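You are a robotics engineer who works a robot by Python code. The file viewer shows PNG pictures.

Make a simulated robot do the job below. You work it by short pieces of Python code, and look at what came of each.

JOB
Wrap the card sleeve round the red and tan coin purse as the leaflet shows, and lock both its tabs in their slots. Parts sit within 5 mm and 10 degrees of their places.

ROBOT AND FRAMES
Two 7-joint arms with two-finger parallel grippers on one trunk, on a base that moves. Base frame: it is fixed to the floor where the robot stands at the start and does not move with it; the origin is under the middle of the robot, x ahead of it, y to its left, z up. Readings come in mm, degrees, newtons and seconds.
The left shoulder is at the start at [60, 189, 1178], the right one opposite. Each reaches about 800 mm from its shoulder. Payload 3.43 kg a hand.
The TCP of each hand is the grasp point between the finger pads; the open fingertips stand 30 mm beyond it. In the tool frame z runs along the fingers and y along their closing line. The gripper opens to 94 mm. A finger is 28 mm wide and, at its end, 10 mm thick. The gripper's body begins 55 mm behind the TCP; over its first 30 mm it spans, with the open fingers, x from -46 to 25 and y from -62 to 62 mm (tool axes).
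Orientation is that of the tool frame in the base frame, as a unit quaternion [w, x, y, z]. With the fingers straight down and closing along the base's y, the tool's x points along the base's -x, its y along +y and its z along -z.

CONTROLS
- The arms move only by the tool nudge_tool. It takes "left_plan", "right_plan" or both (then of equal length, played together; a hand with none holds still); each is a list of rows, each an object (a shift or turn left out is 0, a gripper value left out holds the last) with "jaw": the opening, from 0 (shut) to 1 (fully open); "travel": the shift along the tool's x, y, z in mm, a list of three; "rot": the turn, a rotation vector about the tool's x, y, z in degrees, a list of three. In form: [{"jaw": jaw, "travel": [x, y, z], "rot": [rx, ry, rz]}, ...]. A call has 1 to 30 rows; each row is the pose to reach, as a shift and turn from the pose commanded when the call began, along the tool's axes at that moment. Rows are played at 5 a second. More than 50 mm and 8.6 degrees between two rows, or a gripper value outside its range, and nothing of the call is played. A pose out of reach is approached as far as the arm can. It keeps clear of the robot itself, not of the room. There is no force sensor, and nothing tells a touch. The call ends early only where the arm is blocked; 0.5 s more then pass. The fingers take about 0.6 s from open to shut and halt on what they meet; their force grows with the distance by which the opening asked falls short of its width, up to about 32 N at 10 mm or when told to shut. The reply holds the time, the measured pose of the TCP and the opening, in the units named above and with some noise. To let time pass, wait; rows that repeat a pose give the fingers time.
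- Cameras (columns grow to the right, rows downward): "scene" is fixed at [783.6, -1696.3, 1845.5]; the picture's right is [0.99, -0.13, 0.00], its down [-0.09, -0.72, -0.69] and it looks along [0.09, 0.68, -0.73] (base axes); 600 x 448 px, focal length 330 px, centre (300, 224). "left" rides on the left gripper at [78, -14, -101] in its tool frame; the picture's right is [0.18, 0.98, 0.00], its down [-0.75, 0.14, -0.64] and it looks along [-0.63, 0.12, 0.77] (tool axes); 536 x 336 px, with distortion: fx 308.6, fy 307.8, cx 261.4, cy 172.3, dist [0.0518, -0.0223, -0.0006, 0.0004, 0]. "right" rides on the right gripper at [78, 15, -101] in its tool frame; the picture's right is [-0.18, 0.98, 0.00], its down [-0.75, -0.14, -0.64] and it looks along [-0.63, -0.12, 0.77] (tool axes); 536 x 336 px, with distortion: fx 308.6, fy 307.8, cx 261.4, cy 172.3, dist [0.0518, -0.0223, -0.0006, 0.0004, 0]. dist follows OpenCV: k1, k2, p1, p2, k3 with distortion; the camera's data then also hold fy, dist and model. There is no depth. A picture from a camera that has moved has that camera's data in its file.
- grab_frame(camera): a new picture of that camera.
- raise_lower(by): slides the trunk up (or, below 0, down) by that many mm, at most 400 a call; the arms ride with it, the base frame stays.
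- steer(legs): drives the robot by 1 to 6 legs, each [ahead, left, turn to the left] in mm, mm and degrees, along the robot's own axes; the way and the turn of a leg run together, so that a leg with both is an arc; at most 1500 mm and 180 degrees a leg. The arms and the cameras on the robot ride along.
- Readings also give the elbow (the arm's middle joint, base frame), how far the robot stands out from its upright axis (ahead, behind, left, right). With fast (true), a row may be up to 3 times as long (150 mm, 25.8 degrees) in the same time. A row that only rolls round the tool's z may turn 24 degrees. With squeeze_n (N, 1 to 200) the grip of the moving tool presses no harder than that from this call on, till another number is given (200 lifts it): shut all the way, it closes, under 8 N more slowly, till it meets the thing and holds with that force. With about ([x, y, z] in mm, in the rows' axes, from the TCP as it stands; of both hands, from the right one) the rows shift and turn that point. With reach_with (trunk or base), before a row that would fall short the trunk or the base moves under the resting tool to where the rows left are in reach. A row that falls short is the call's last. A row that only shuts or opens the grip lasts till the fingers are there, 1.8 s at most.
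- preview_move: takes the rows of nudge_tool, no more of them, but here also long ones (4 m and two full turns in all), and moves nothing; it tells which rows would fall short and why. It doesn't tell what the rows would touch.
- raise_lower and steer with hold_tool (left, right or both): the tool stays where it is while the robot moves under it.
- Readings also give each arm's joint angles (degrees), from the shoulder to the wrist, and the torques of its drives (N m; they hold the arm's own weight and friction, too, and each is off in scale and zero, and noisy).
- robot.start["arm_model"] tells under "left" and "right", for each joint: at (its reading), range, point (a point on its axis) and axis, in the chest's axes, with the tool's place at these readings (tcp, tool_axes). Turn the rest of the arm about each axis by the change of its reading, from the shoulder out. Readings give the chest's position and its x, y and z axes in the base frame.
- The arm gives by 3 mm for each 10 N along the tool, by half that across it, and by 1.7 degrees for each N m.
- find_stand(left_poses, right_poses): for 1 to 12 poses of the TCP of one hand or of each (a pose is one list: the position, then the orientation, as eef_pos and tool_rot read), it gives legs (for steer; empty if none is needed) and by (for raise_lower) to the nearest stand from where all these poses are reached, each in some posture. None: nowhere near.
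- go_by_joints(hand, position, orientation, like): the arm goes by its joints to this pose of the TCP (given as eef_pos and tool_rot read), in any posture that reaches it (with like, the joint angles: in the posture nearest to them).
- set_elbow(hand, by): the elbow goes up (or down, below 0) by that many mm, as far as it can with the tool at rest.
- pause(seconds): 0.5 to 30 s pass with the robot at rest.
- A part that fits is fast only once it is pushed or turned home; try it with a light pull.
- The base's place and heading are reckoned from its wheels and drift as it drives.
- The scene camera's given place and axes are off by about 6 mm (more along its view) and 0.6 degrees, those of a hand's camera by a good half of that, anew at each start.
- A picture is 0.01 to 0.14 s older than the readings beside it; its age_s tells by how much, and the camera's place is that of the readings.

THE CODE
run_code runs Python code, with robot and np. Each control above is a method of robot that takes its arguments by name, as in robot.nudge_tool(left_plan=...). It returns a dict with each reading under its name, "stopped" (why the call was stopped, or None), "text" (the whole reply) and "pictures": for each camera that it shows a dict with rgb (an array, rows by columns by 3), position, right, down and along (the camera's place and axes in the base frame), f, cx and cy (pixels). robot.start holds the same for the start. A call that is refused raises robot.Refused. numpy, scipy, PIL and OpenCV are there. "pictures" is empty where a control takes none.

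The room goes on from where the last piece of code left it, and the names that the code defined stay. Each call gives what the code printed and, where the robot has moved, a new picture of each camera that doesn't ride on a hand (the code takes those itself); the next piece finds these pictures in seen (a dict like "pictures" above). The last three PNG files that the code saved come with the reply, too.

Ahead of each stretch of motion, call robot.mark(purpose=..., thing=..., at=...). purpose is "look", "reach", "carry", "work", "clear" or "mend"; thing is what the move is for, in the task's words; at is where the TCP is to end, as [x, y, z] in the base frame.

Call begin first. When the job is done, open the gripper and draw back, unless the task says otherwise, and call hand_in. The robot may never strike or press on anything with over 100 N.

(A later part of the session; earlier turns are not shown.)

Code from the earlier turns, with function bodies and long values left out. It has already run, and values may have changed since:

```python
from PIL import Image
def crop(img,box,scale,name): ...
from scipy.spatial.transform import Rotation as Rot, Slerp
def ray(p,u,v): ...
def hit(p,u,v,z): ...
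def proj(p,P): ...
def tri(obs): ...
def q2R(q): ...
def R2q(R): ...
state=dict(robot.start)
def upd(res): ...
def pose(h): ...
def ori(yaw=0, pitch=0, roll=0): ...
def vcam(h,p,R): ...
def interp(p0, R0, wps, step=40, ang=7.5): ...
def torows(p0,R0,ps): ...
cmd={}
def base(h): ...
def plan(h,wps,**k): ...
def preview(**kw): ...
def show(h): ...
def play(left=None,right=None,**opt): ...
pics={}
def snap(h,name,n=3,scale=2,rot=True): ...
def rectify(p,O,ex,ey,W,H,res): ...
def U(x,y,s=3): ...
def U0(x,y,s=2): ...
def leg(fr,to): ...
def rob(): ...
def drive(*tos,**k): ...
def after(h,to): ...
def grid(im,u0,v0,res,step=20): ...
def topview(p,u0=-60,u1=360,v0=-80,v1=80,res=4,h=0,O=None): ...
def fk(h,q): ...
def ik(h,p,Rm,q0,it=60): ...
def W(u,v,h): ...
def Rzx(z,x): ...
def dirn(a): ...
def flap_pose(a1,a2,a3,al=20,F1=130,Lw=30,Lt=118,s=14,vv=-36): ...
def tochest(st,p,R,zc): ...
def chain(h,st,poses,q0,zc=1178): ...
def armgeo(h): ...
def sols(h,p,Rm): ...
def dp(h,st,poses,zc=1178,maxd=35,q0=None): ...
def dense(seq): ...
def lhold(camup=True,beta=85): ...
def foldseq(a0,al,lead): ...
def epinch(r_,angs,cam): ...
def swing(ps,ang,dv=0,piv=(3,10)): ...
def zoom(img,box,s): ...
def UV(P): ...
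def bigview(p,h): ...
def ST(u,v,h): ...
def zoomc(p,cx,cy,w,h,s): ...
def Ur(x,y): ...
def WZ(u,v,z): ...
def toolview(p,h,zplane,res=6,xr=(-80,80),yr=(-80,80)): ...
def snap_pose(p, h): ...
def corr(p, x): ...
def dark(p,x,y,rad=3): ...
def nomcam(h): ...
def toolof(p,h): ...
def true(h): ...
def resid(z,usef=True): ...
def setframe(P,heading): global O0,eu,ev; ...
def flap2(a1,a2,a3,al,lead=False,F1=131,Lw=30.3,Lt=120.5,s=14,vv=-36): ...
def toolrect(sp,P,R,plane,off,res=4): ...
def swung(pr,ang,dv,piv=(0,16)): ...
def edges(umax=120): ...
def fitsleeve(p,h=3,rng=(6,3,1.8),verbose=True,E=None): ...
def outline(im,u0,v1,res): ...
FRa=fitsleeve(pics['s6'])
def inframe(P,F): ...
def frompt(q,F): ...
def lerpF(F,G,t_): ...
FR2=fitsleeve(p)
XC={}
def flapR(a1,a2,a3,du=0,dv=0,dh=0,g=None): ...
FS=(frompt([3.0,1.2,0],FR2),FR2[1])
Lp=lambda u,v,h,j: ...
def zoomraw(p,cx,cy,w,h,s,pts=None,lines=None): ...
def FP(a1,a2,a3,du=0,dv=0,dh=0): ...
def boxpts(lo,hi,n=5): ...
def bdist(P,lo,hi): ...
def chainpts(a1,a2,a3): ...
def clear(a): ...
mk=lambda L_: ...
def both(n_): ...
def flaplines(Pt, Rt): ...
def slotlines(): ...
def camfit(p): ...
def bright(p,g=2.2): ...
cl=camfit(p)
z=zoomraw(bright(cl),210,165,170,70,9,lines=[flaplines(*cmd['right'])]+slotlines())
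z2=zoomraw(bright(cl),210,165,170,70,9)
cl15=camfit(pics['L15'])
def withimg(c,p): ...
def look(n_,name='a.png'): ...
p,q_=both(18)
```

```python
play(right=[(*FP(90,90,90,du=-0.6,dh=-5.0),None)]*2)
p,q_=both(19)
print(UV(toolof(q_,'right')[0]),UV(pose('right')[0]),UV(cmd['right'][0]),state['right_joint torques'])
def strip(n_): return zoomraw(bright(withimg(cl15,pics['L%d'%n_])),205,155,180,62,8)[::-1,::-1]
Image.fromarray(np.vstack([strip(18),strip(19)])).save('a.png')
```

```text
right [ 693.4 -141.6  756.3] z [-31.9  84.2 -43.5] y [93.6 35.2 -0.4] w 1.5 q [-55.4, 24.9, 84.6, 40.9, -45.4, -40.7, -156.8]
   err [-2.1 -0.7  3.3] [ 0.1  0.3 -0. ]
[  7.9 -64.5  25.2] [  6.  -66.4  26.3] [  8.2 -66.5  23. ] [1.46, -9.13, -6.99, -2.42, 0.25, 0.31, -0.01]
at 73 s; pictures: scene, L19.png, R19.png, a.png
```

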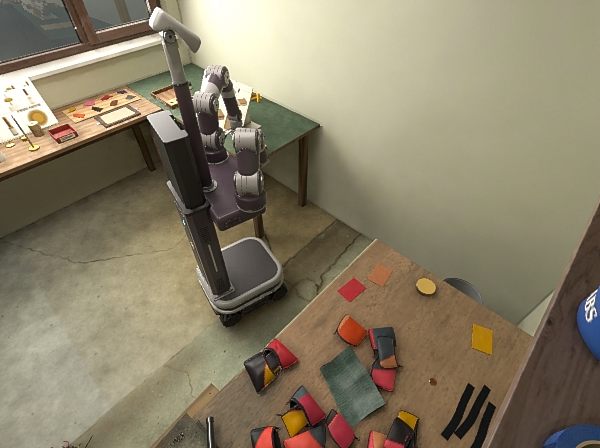

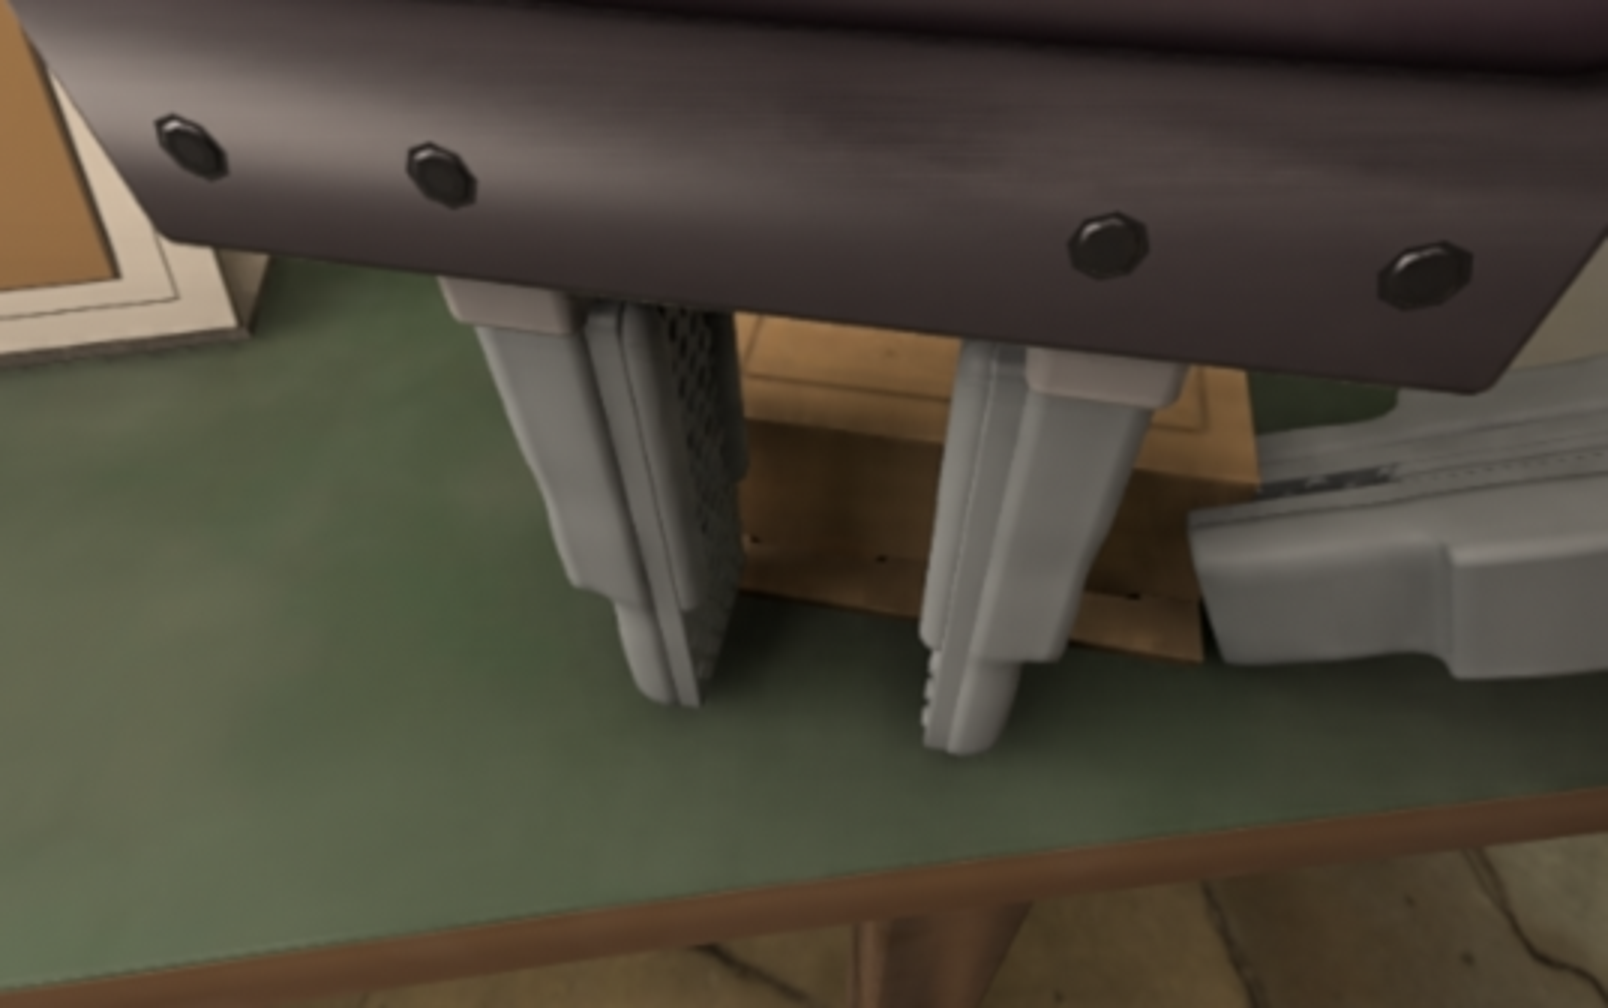

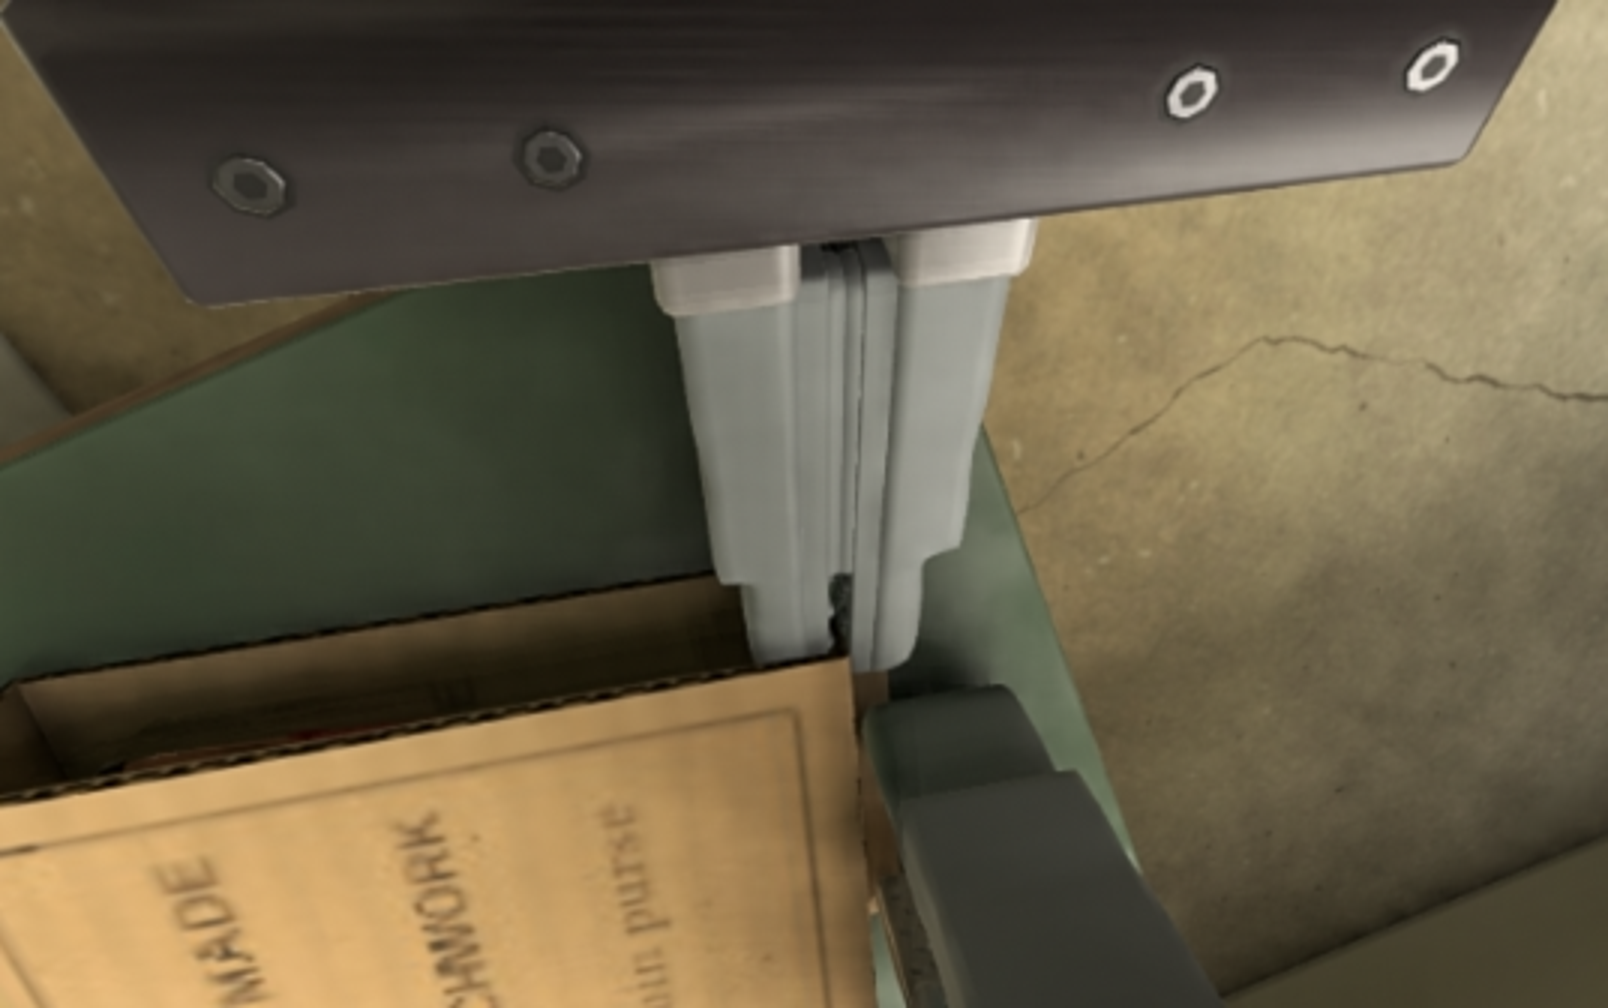

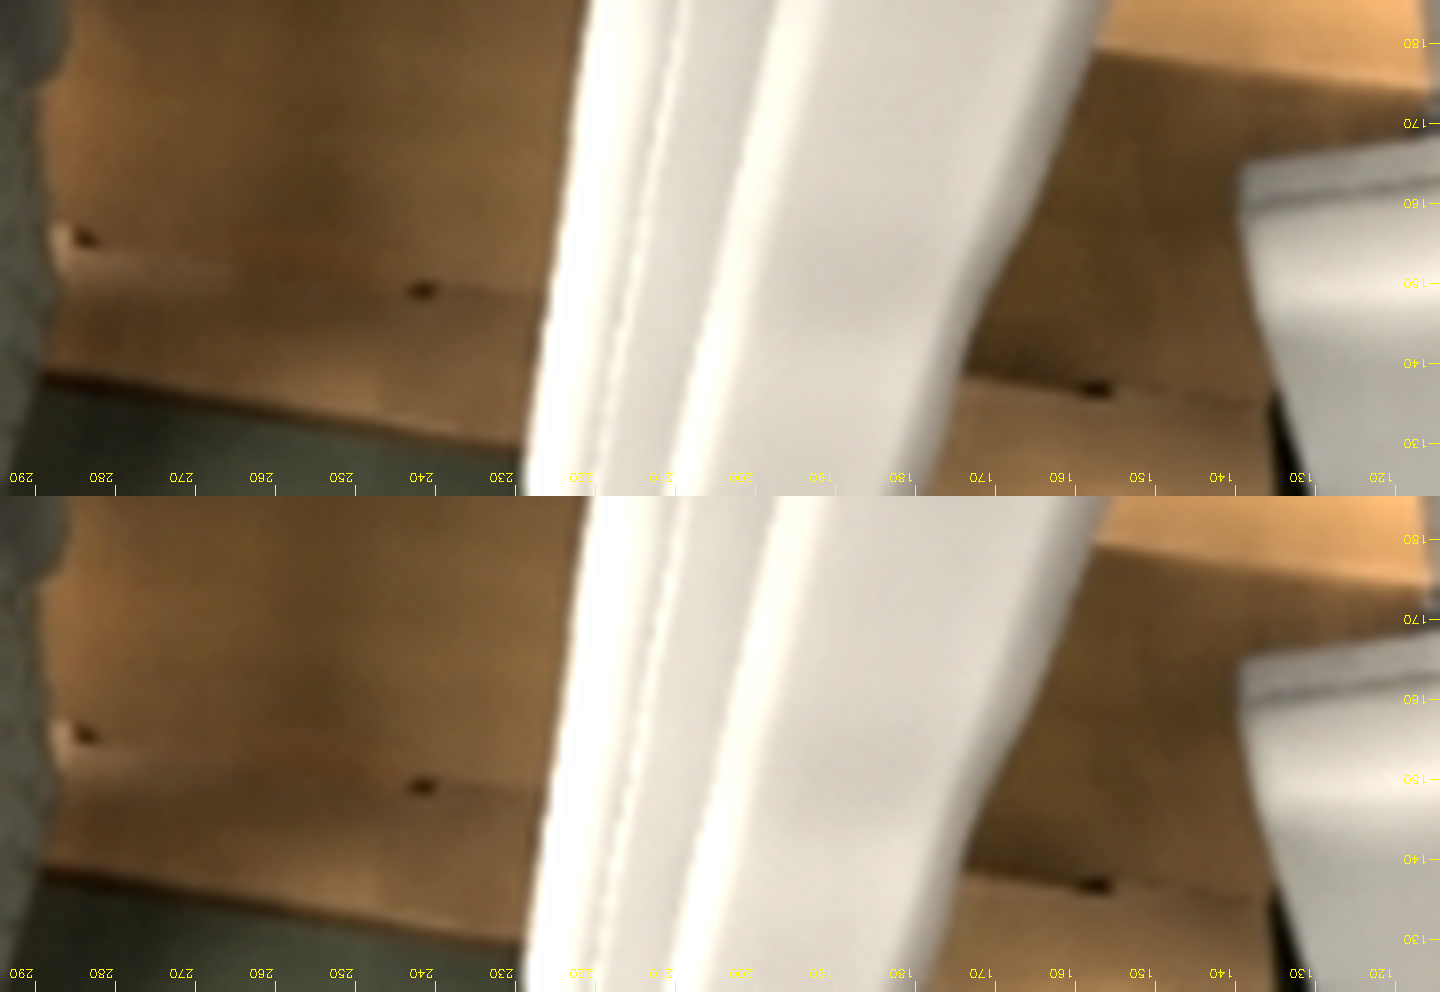

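```python
import inspect
both(20)
print(pose('left'),pose('right'))
print(FR2,FRa,FS)
```

```text
(array([645.5, -71.5, 763.2]), Rotation.from_matrix(array([[-0.9, -0.4, -0. ],
                            [-0.4,  0.9,  0. ],
                            [ 0. ,  0. , -1. ]]))) (array([ 693.4, -141.6,  756.3]), Rotation.from_matrix(array([[-0.1,  0.9, -0.3],
                            [ 0.4,  0.4,  0.8],
                            [ 0.9, -0. , -0.4]])))
(array([662. , -83.7, 730. ]), np.float64(20.666381004150438)) (array([646.9, -62.1, 730. ]), np.float64(38.25427929077319)) (array([664.3, -81.6, 730. ]), np.float64(20.666381004150438))
at 73 s; pictures: L20.png, R20.png
```

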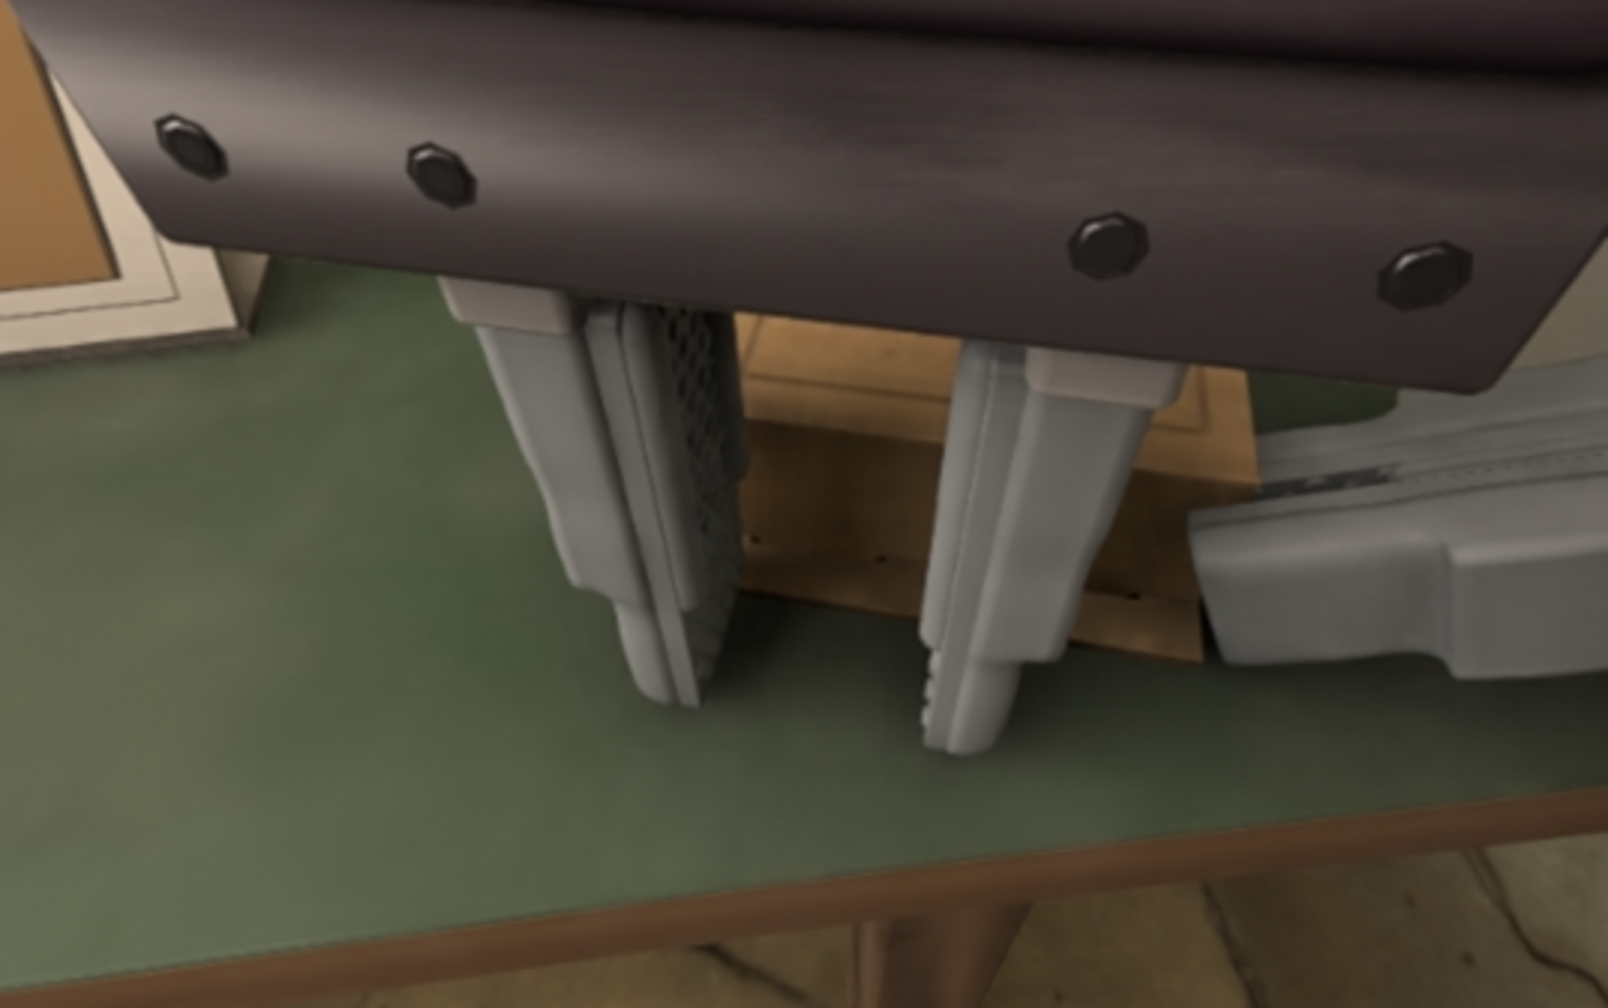

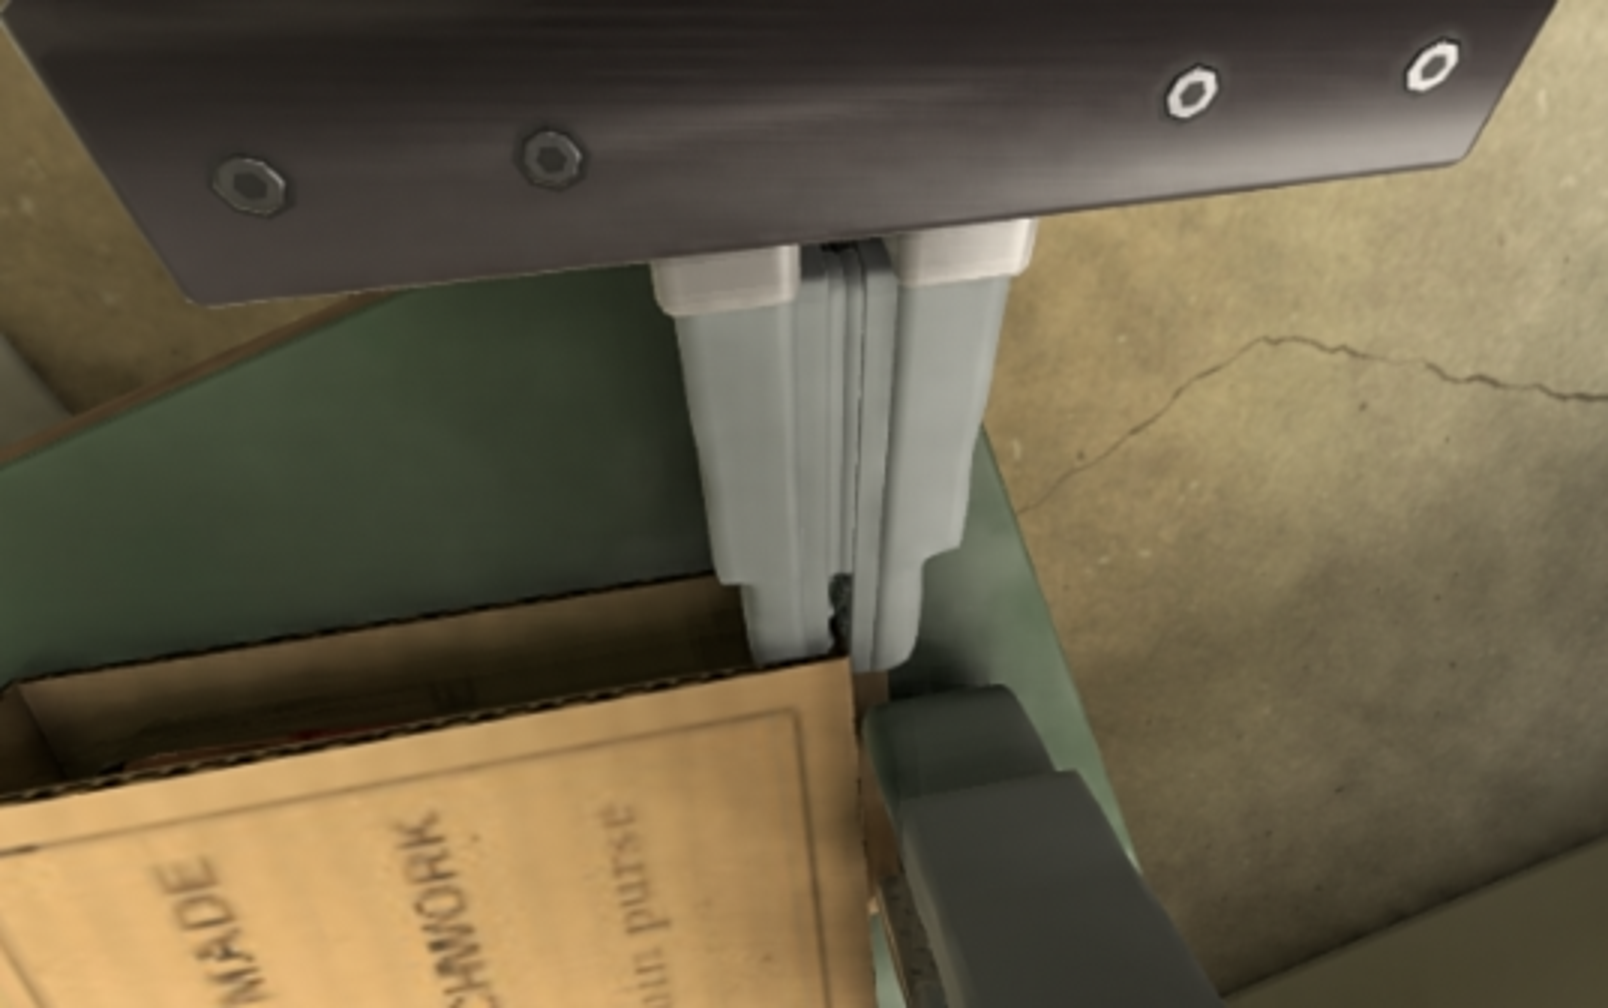

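```python
P,R=FP(90,90,90,du=-0.7,dh=2.5)
robot.mark(purpose="work",thing="card sleeve tabs (light pull check)",at=[float(x) for x in P])
PL,RL=cmd['left']
Lr=[(PL,RL,None),(PL+[0,0,3],RL,None),(PL+[0,0,7],RL,None),(PL+[0,0,10],RL,None),(PL+[0,0,10],RL,None),(PL+[0,0,10],RL,None)]
Rr=[(*FP(90,90,90,du=-0.7,dh=d),None) for d in (-3.5,-2.6,-2.0,-0.5,1.2,2.5)]
play(left=Lr,right=Rr)
both(21)
```

```text
left [645.  -71.3 770.4] z [  -0.4    0.1 -100. ] y [-35.2  93.6   0.3] w 32.1 q [43.2, 4.5, 51.7, 105.5, -0.8, 18.3, -46.2]
   err [-2.2  0.4 -1.1] [ 0.1  0.2 -0. ]
right [ 694.3 -140.9  760.9] z [-31.5  84.1 -44. ] y [93.7 35.  -0.1] w 1.5 q [-55.5, 23.1, 85.0, 41.9, -45.5, -40.1, -156.6]
   err [-1.1 -0.   0.4] [-0.1  0.  -0.2]
at 75 s; pictures: scene, L21.png, R21.png
```

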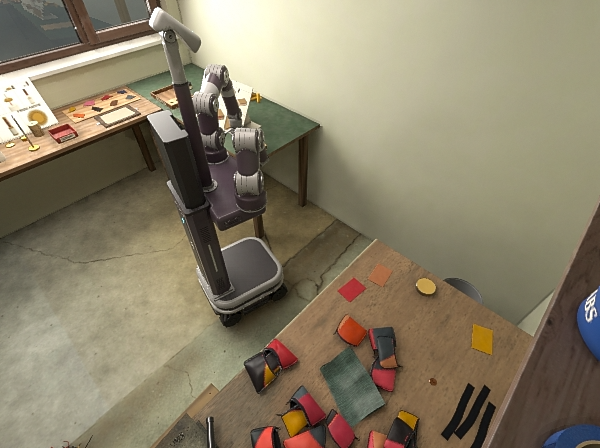

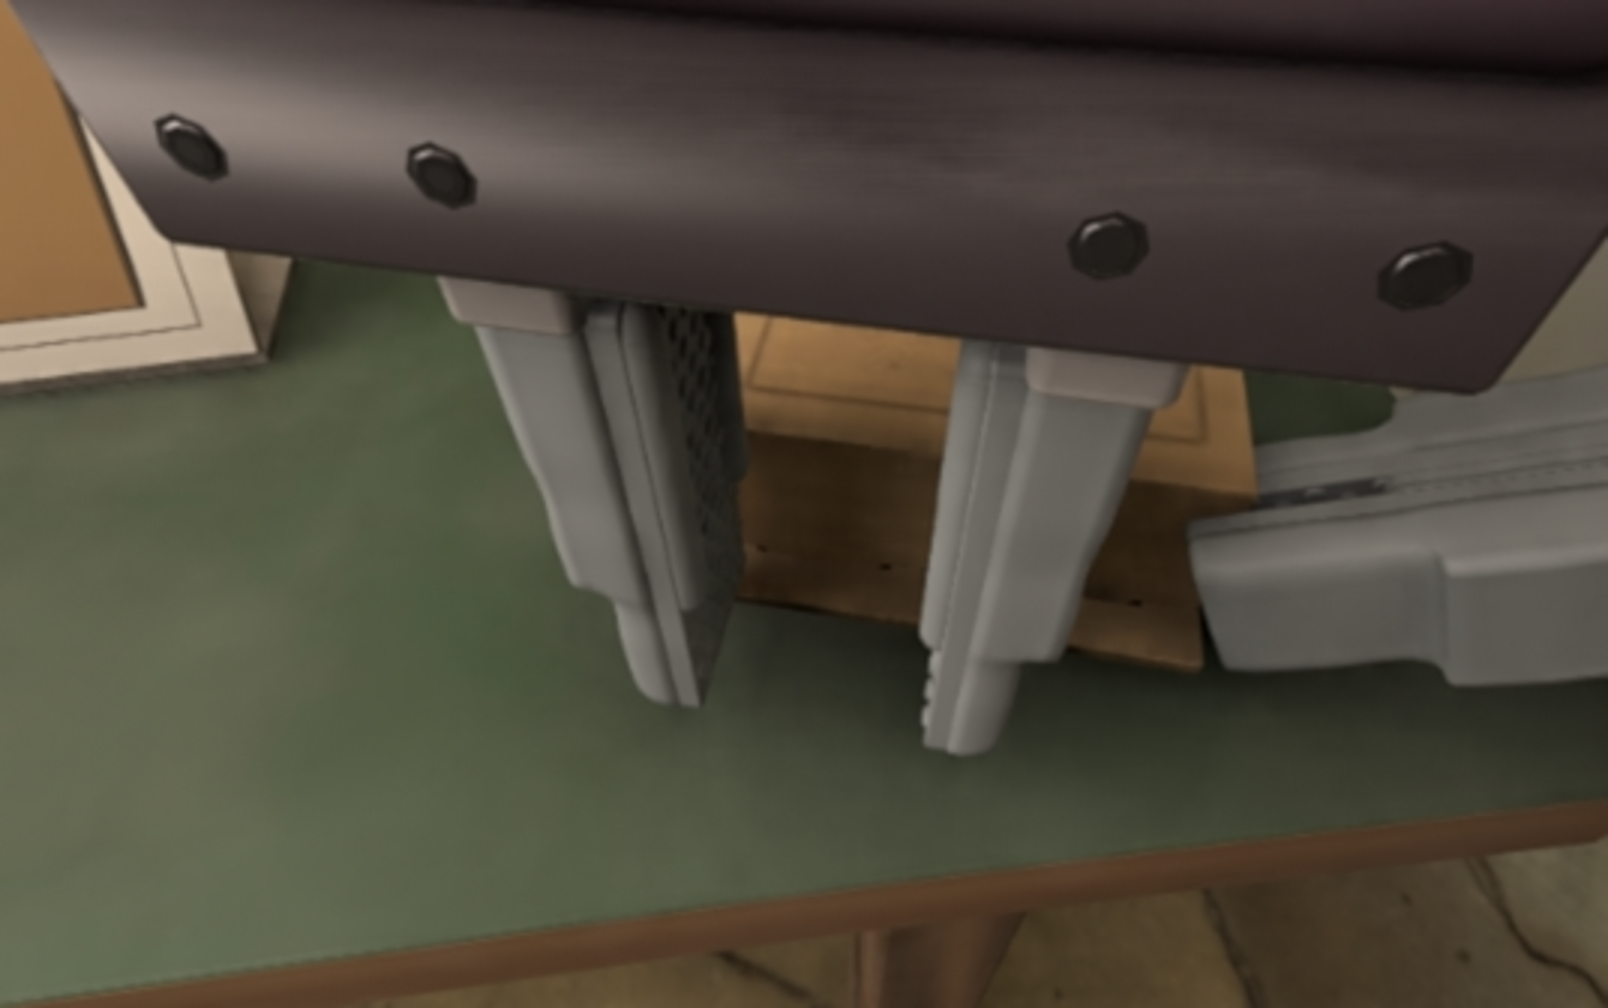

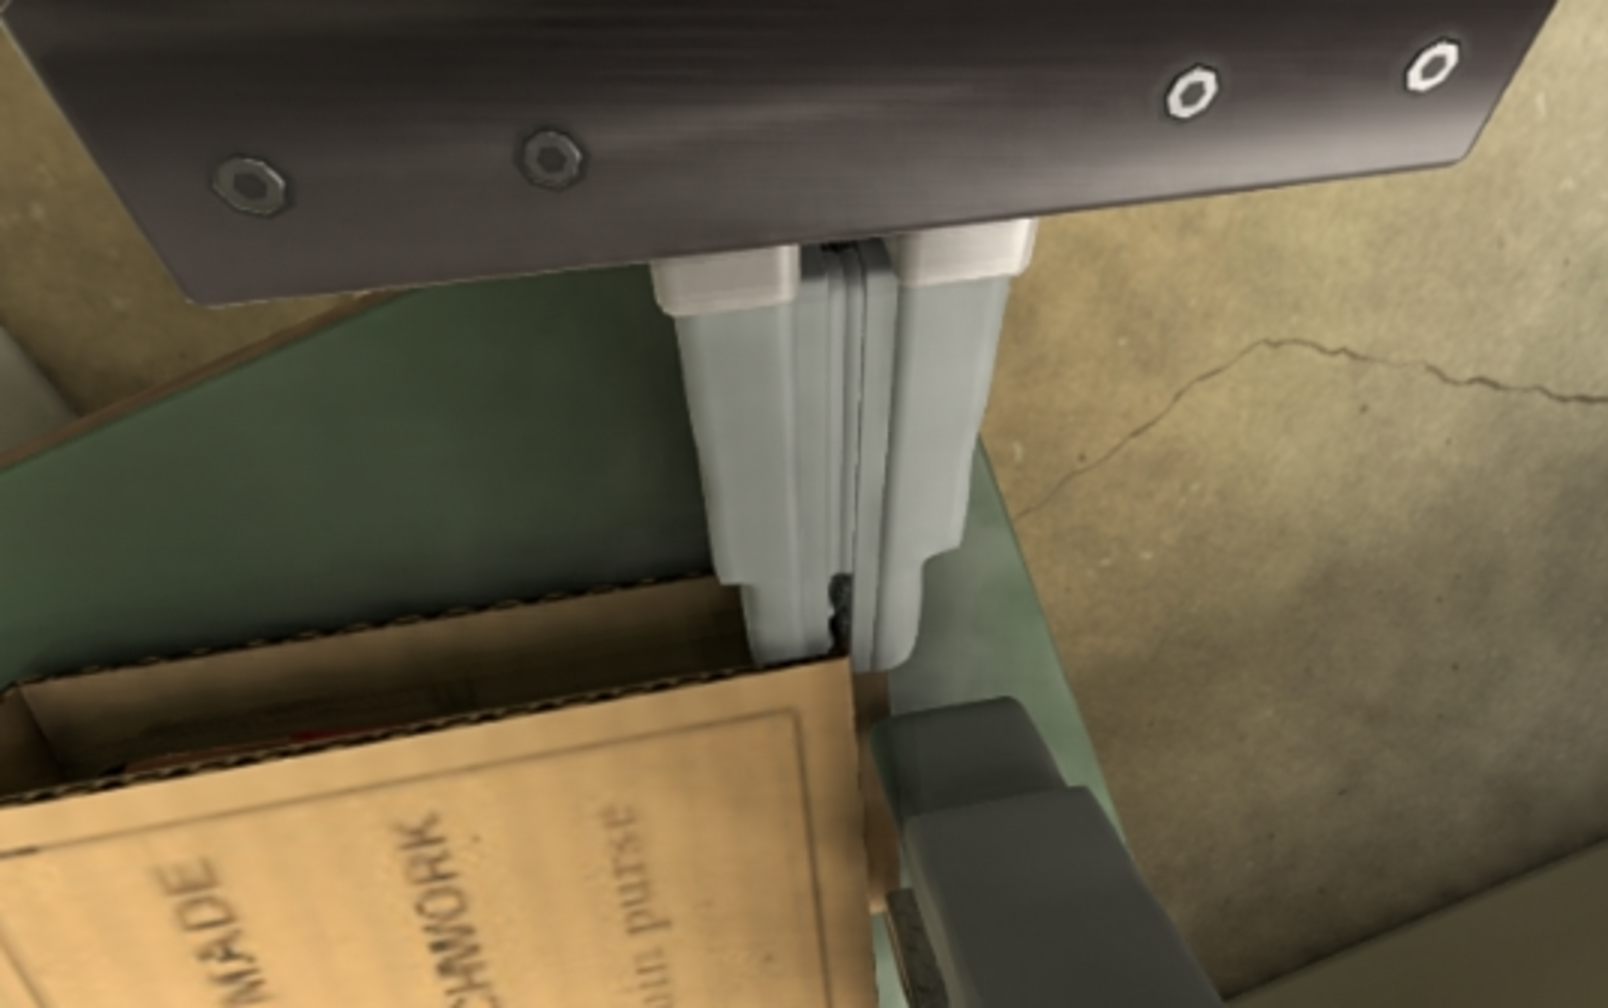

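```python
a=zoomraw(bright(pics['L20']),120,100,190,90,8)[::-1,::-1];b=zoomraw(bright(pics['L21']),120,100,190,90,8)[::-1,::-1]
Image.fromarray(np.vstack([a,b])).save('a.png')
a=zoomraw(bright(pics['R20']),230,20,306,140,5)[::-1,::-1];b=zoomraw(bright(pics['R21']),230,20,306,140,5)[::-1,::-1]
Image.fromarray(np.vstack([a,b])).save('b.png')
# way back
off=Rot.from_euler('z',FR2[1],degrees=True).inv().apply(FS[0]-FR2[0]);print(off)
Pq=inframe(cmd['right'][0],FR2);Rq=Rot.from_euler('z',-FR2[1],degrees=True)*cmd['right'][1];print(Pq)
rows=[]
for t in np.linspace(0,1,7)[1:]:
    F=lerpF(FR2,FRa,t);rows.append((frompt(Pq,F),Rot.from_euler('z',F[1],degrees=True)*Rq,None))
r=preview(right=rows)
print(rows[-1][0])
print(state['right_elbow'] if 'right_elbow' in state else list(state.keys()))
```

```text
[3.  1.2 0. ]
[ 11.1 -65.3  30.5]
every row is in reach
[ 696.  -106.5  760.5]
[731.1, -478.2, 1066.3]
at 75 s; pictures: scene, a.png, b.png
```

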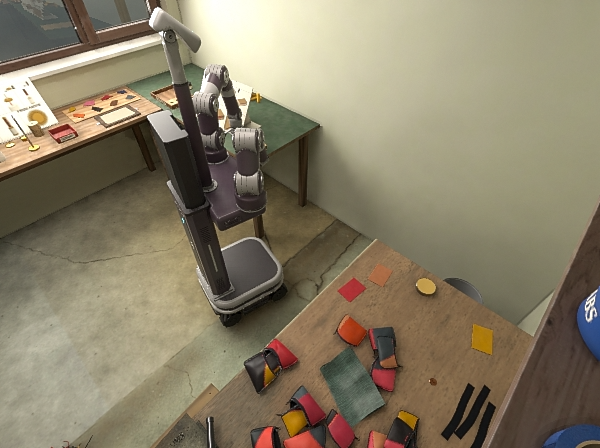

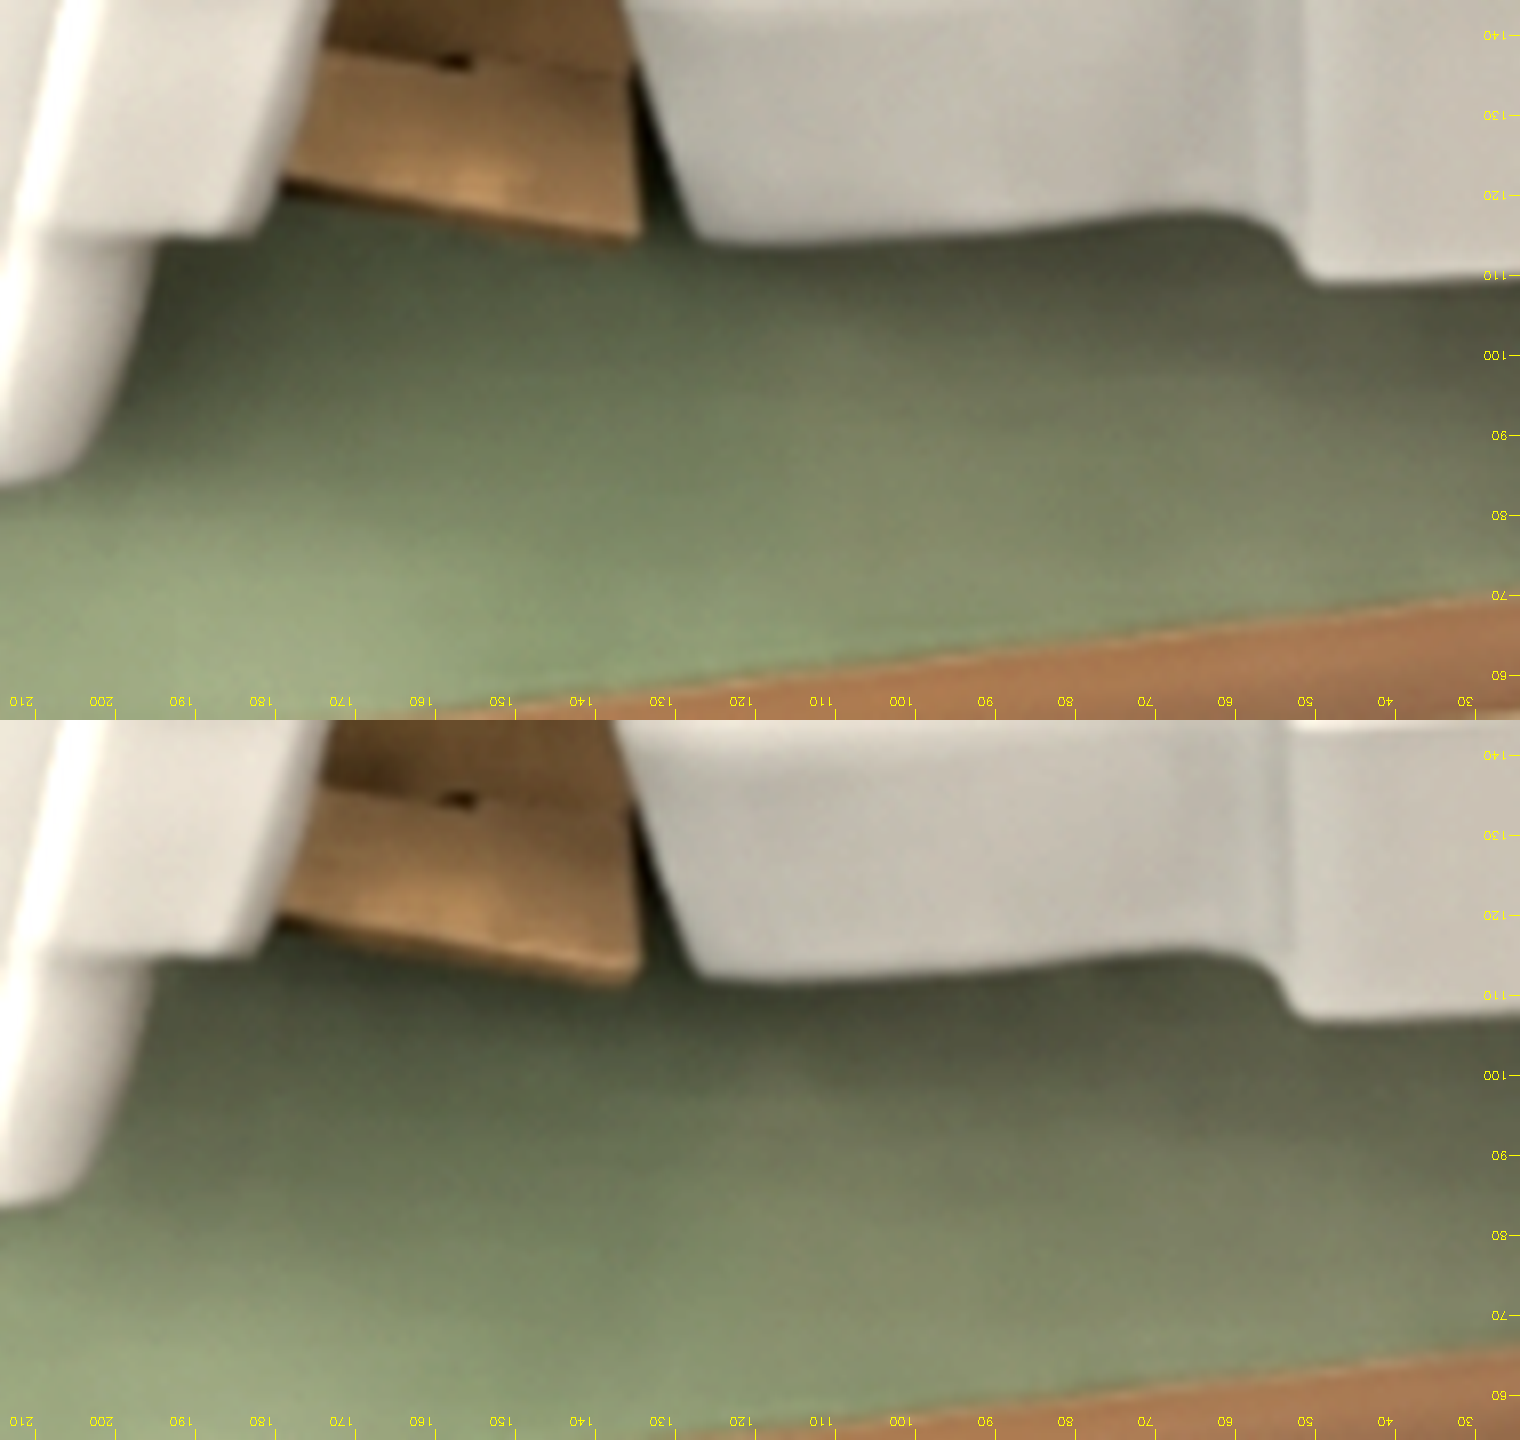

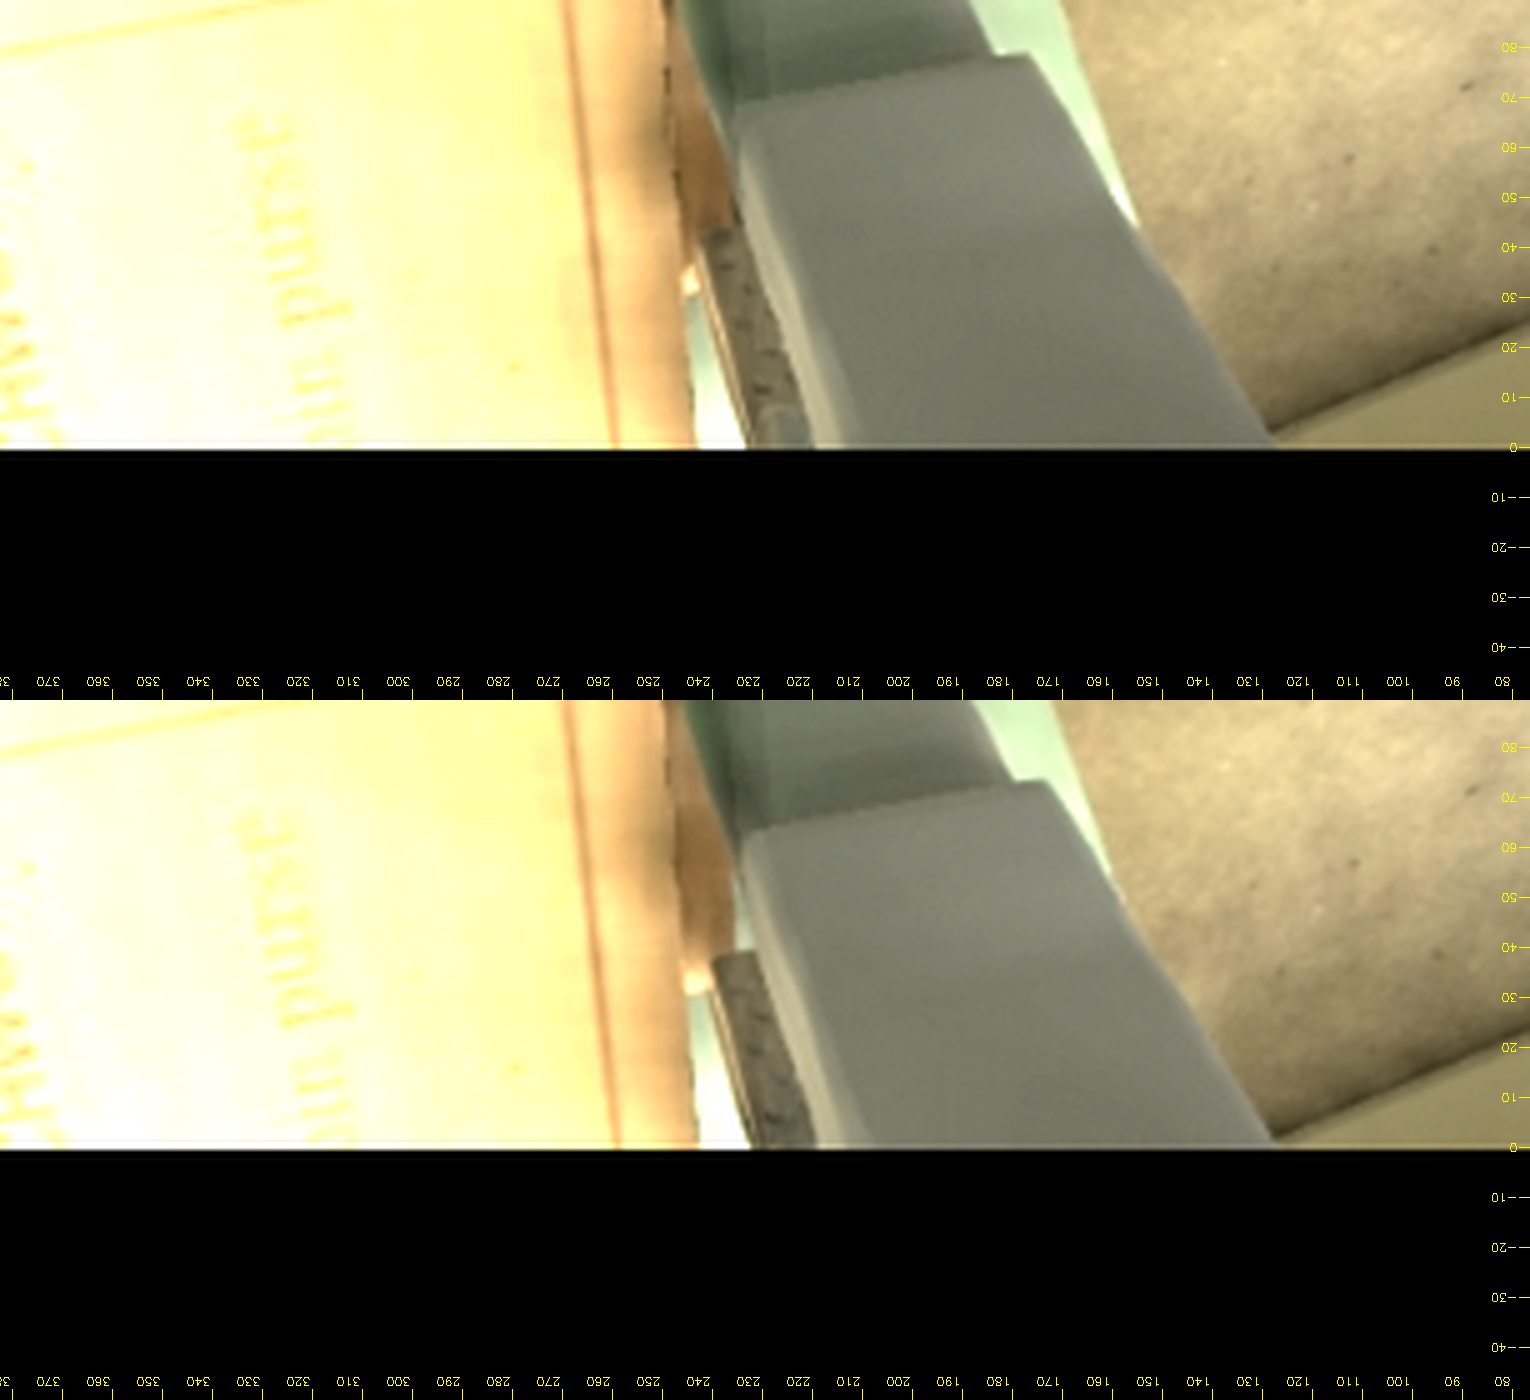

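```python
n=11
def ss(t): t=np.clip(t,0,1);return t*t*(3-2*t)
Rr=[];Lr=[]
PL,RL=cmd['left'];PL1=frompt([-40,22,115],FRa);y0=FR2[1];y1=FRa[1]
for i in range(1,n+1):
    t=ss((i-1)/8.0);F=lerpF(FR2,FRa,t)
    q=Pq+[0,0,-5.0*ss((i-7.5)/3.5)]
    Rr.append((frompt(q,F),Rot.from_euler('z',F[1],degrees=True)*Rq,None))
    s=ss((i+0.5)/7.5)
    Lr.append((PL*(1-s)+PL1*s,ori(y0+(y1-y0)*s),min(1.0,0.34+0.66*ss((i-1)/5))))
    Fi=F;print(i,inframe(Lr[-1][0],Fi))
preview(left=Lr,right=Rr)
```

```text
1 [-13.8  18.4  49.1]
2 [-19.8  20.3  60.6]
3 [-26.3  21.9  74.6]
4 [-32.4  23.3  89.1]
5 [-37.4  24.5 102.1]
6 [-40.5  25.1 111.4]
7 [-41.   24.2 115. ]
8 [-40.2  22.6 115. ]
9 [-40.  22. 115.]
10 [-40.  22. 115.]
11 [-40.  22. 115.]
every row is in reach
at 75 s; pictures: scene
```

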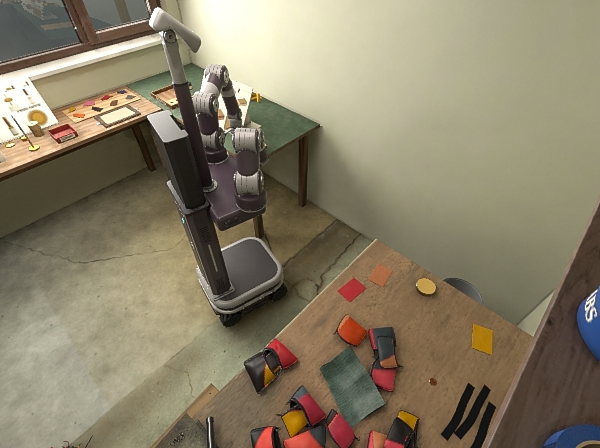

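```python
robot.mark(purpose="carry",thing="sleeved purse",at=[float(x) for x in Rr[-1][0]])
play(left=Lr,right=Rr)
both(22)
```

```text
left [602.2 -68.4 844.1] z [  -0.1    0.2 -100. ] y [-62.2  78.3   0.2] w 93.9 q [52.1, -7.0, 44.3, 112.8, -0.3, 29.7, -37.9]
   err [ 0.4  1.2 -0.9] [0.1 0.  0.2]
right [ 695.1 -108.2  756.3] z [-55.8  70.4 -44. ] y [78.5 62.  -0.4] w 1.5 q [-50.4, 42.8, 63.5, 37.1, -76.9, -47.9, -139.6]
   err [-0.9 -1.7  0.8] [-0.2  0.1  0. ]
at 77 s; pictures: scene, L22.png, R22.png
```

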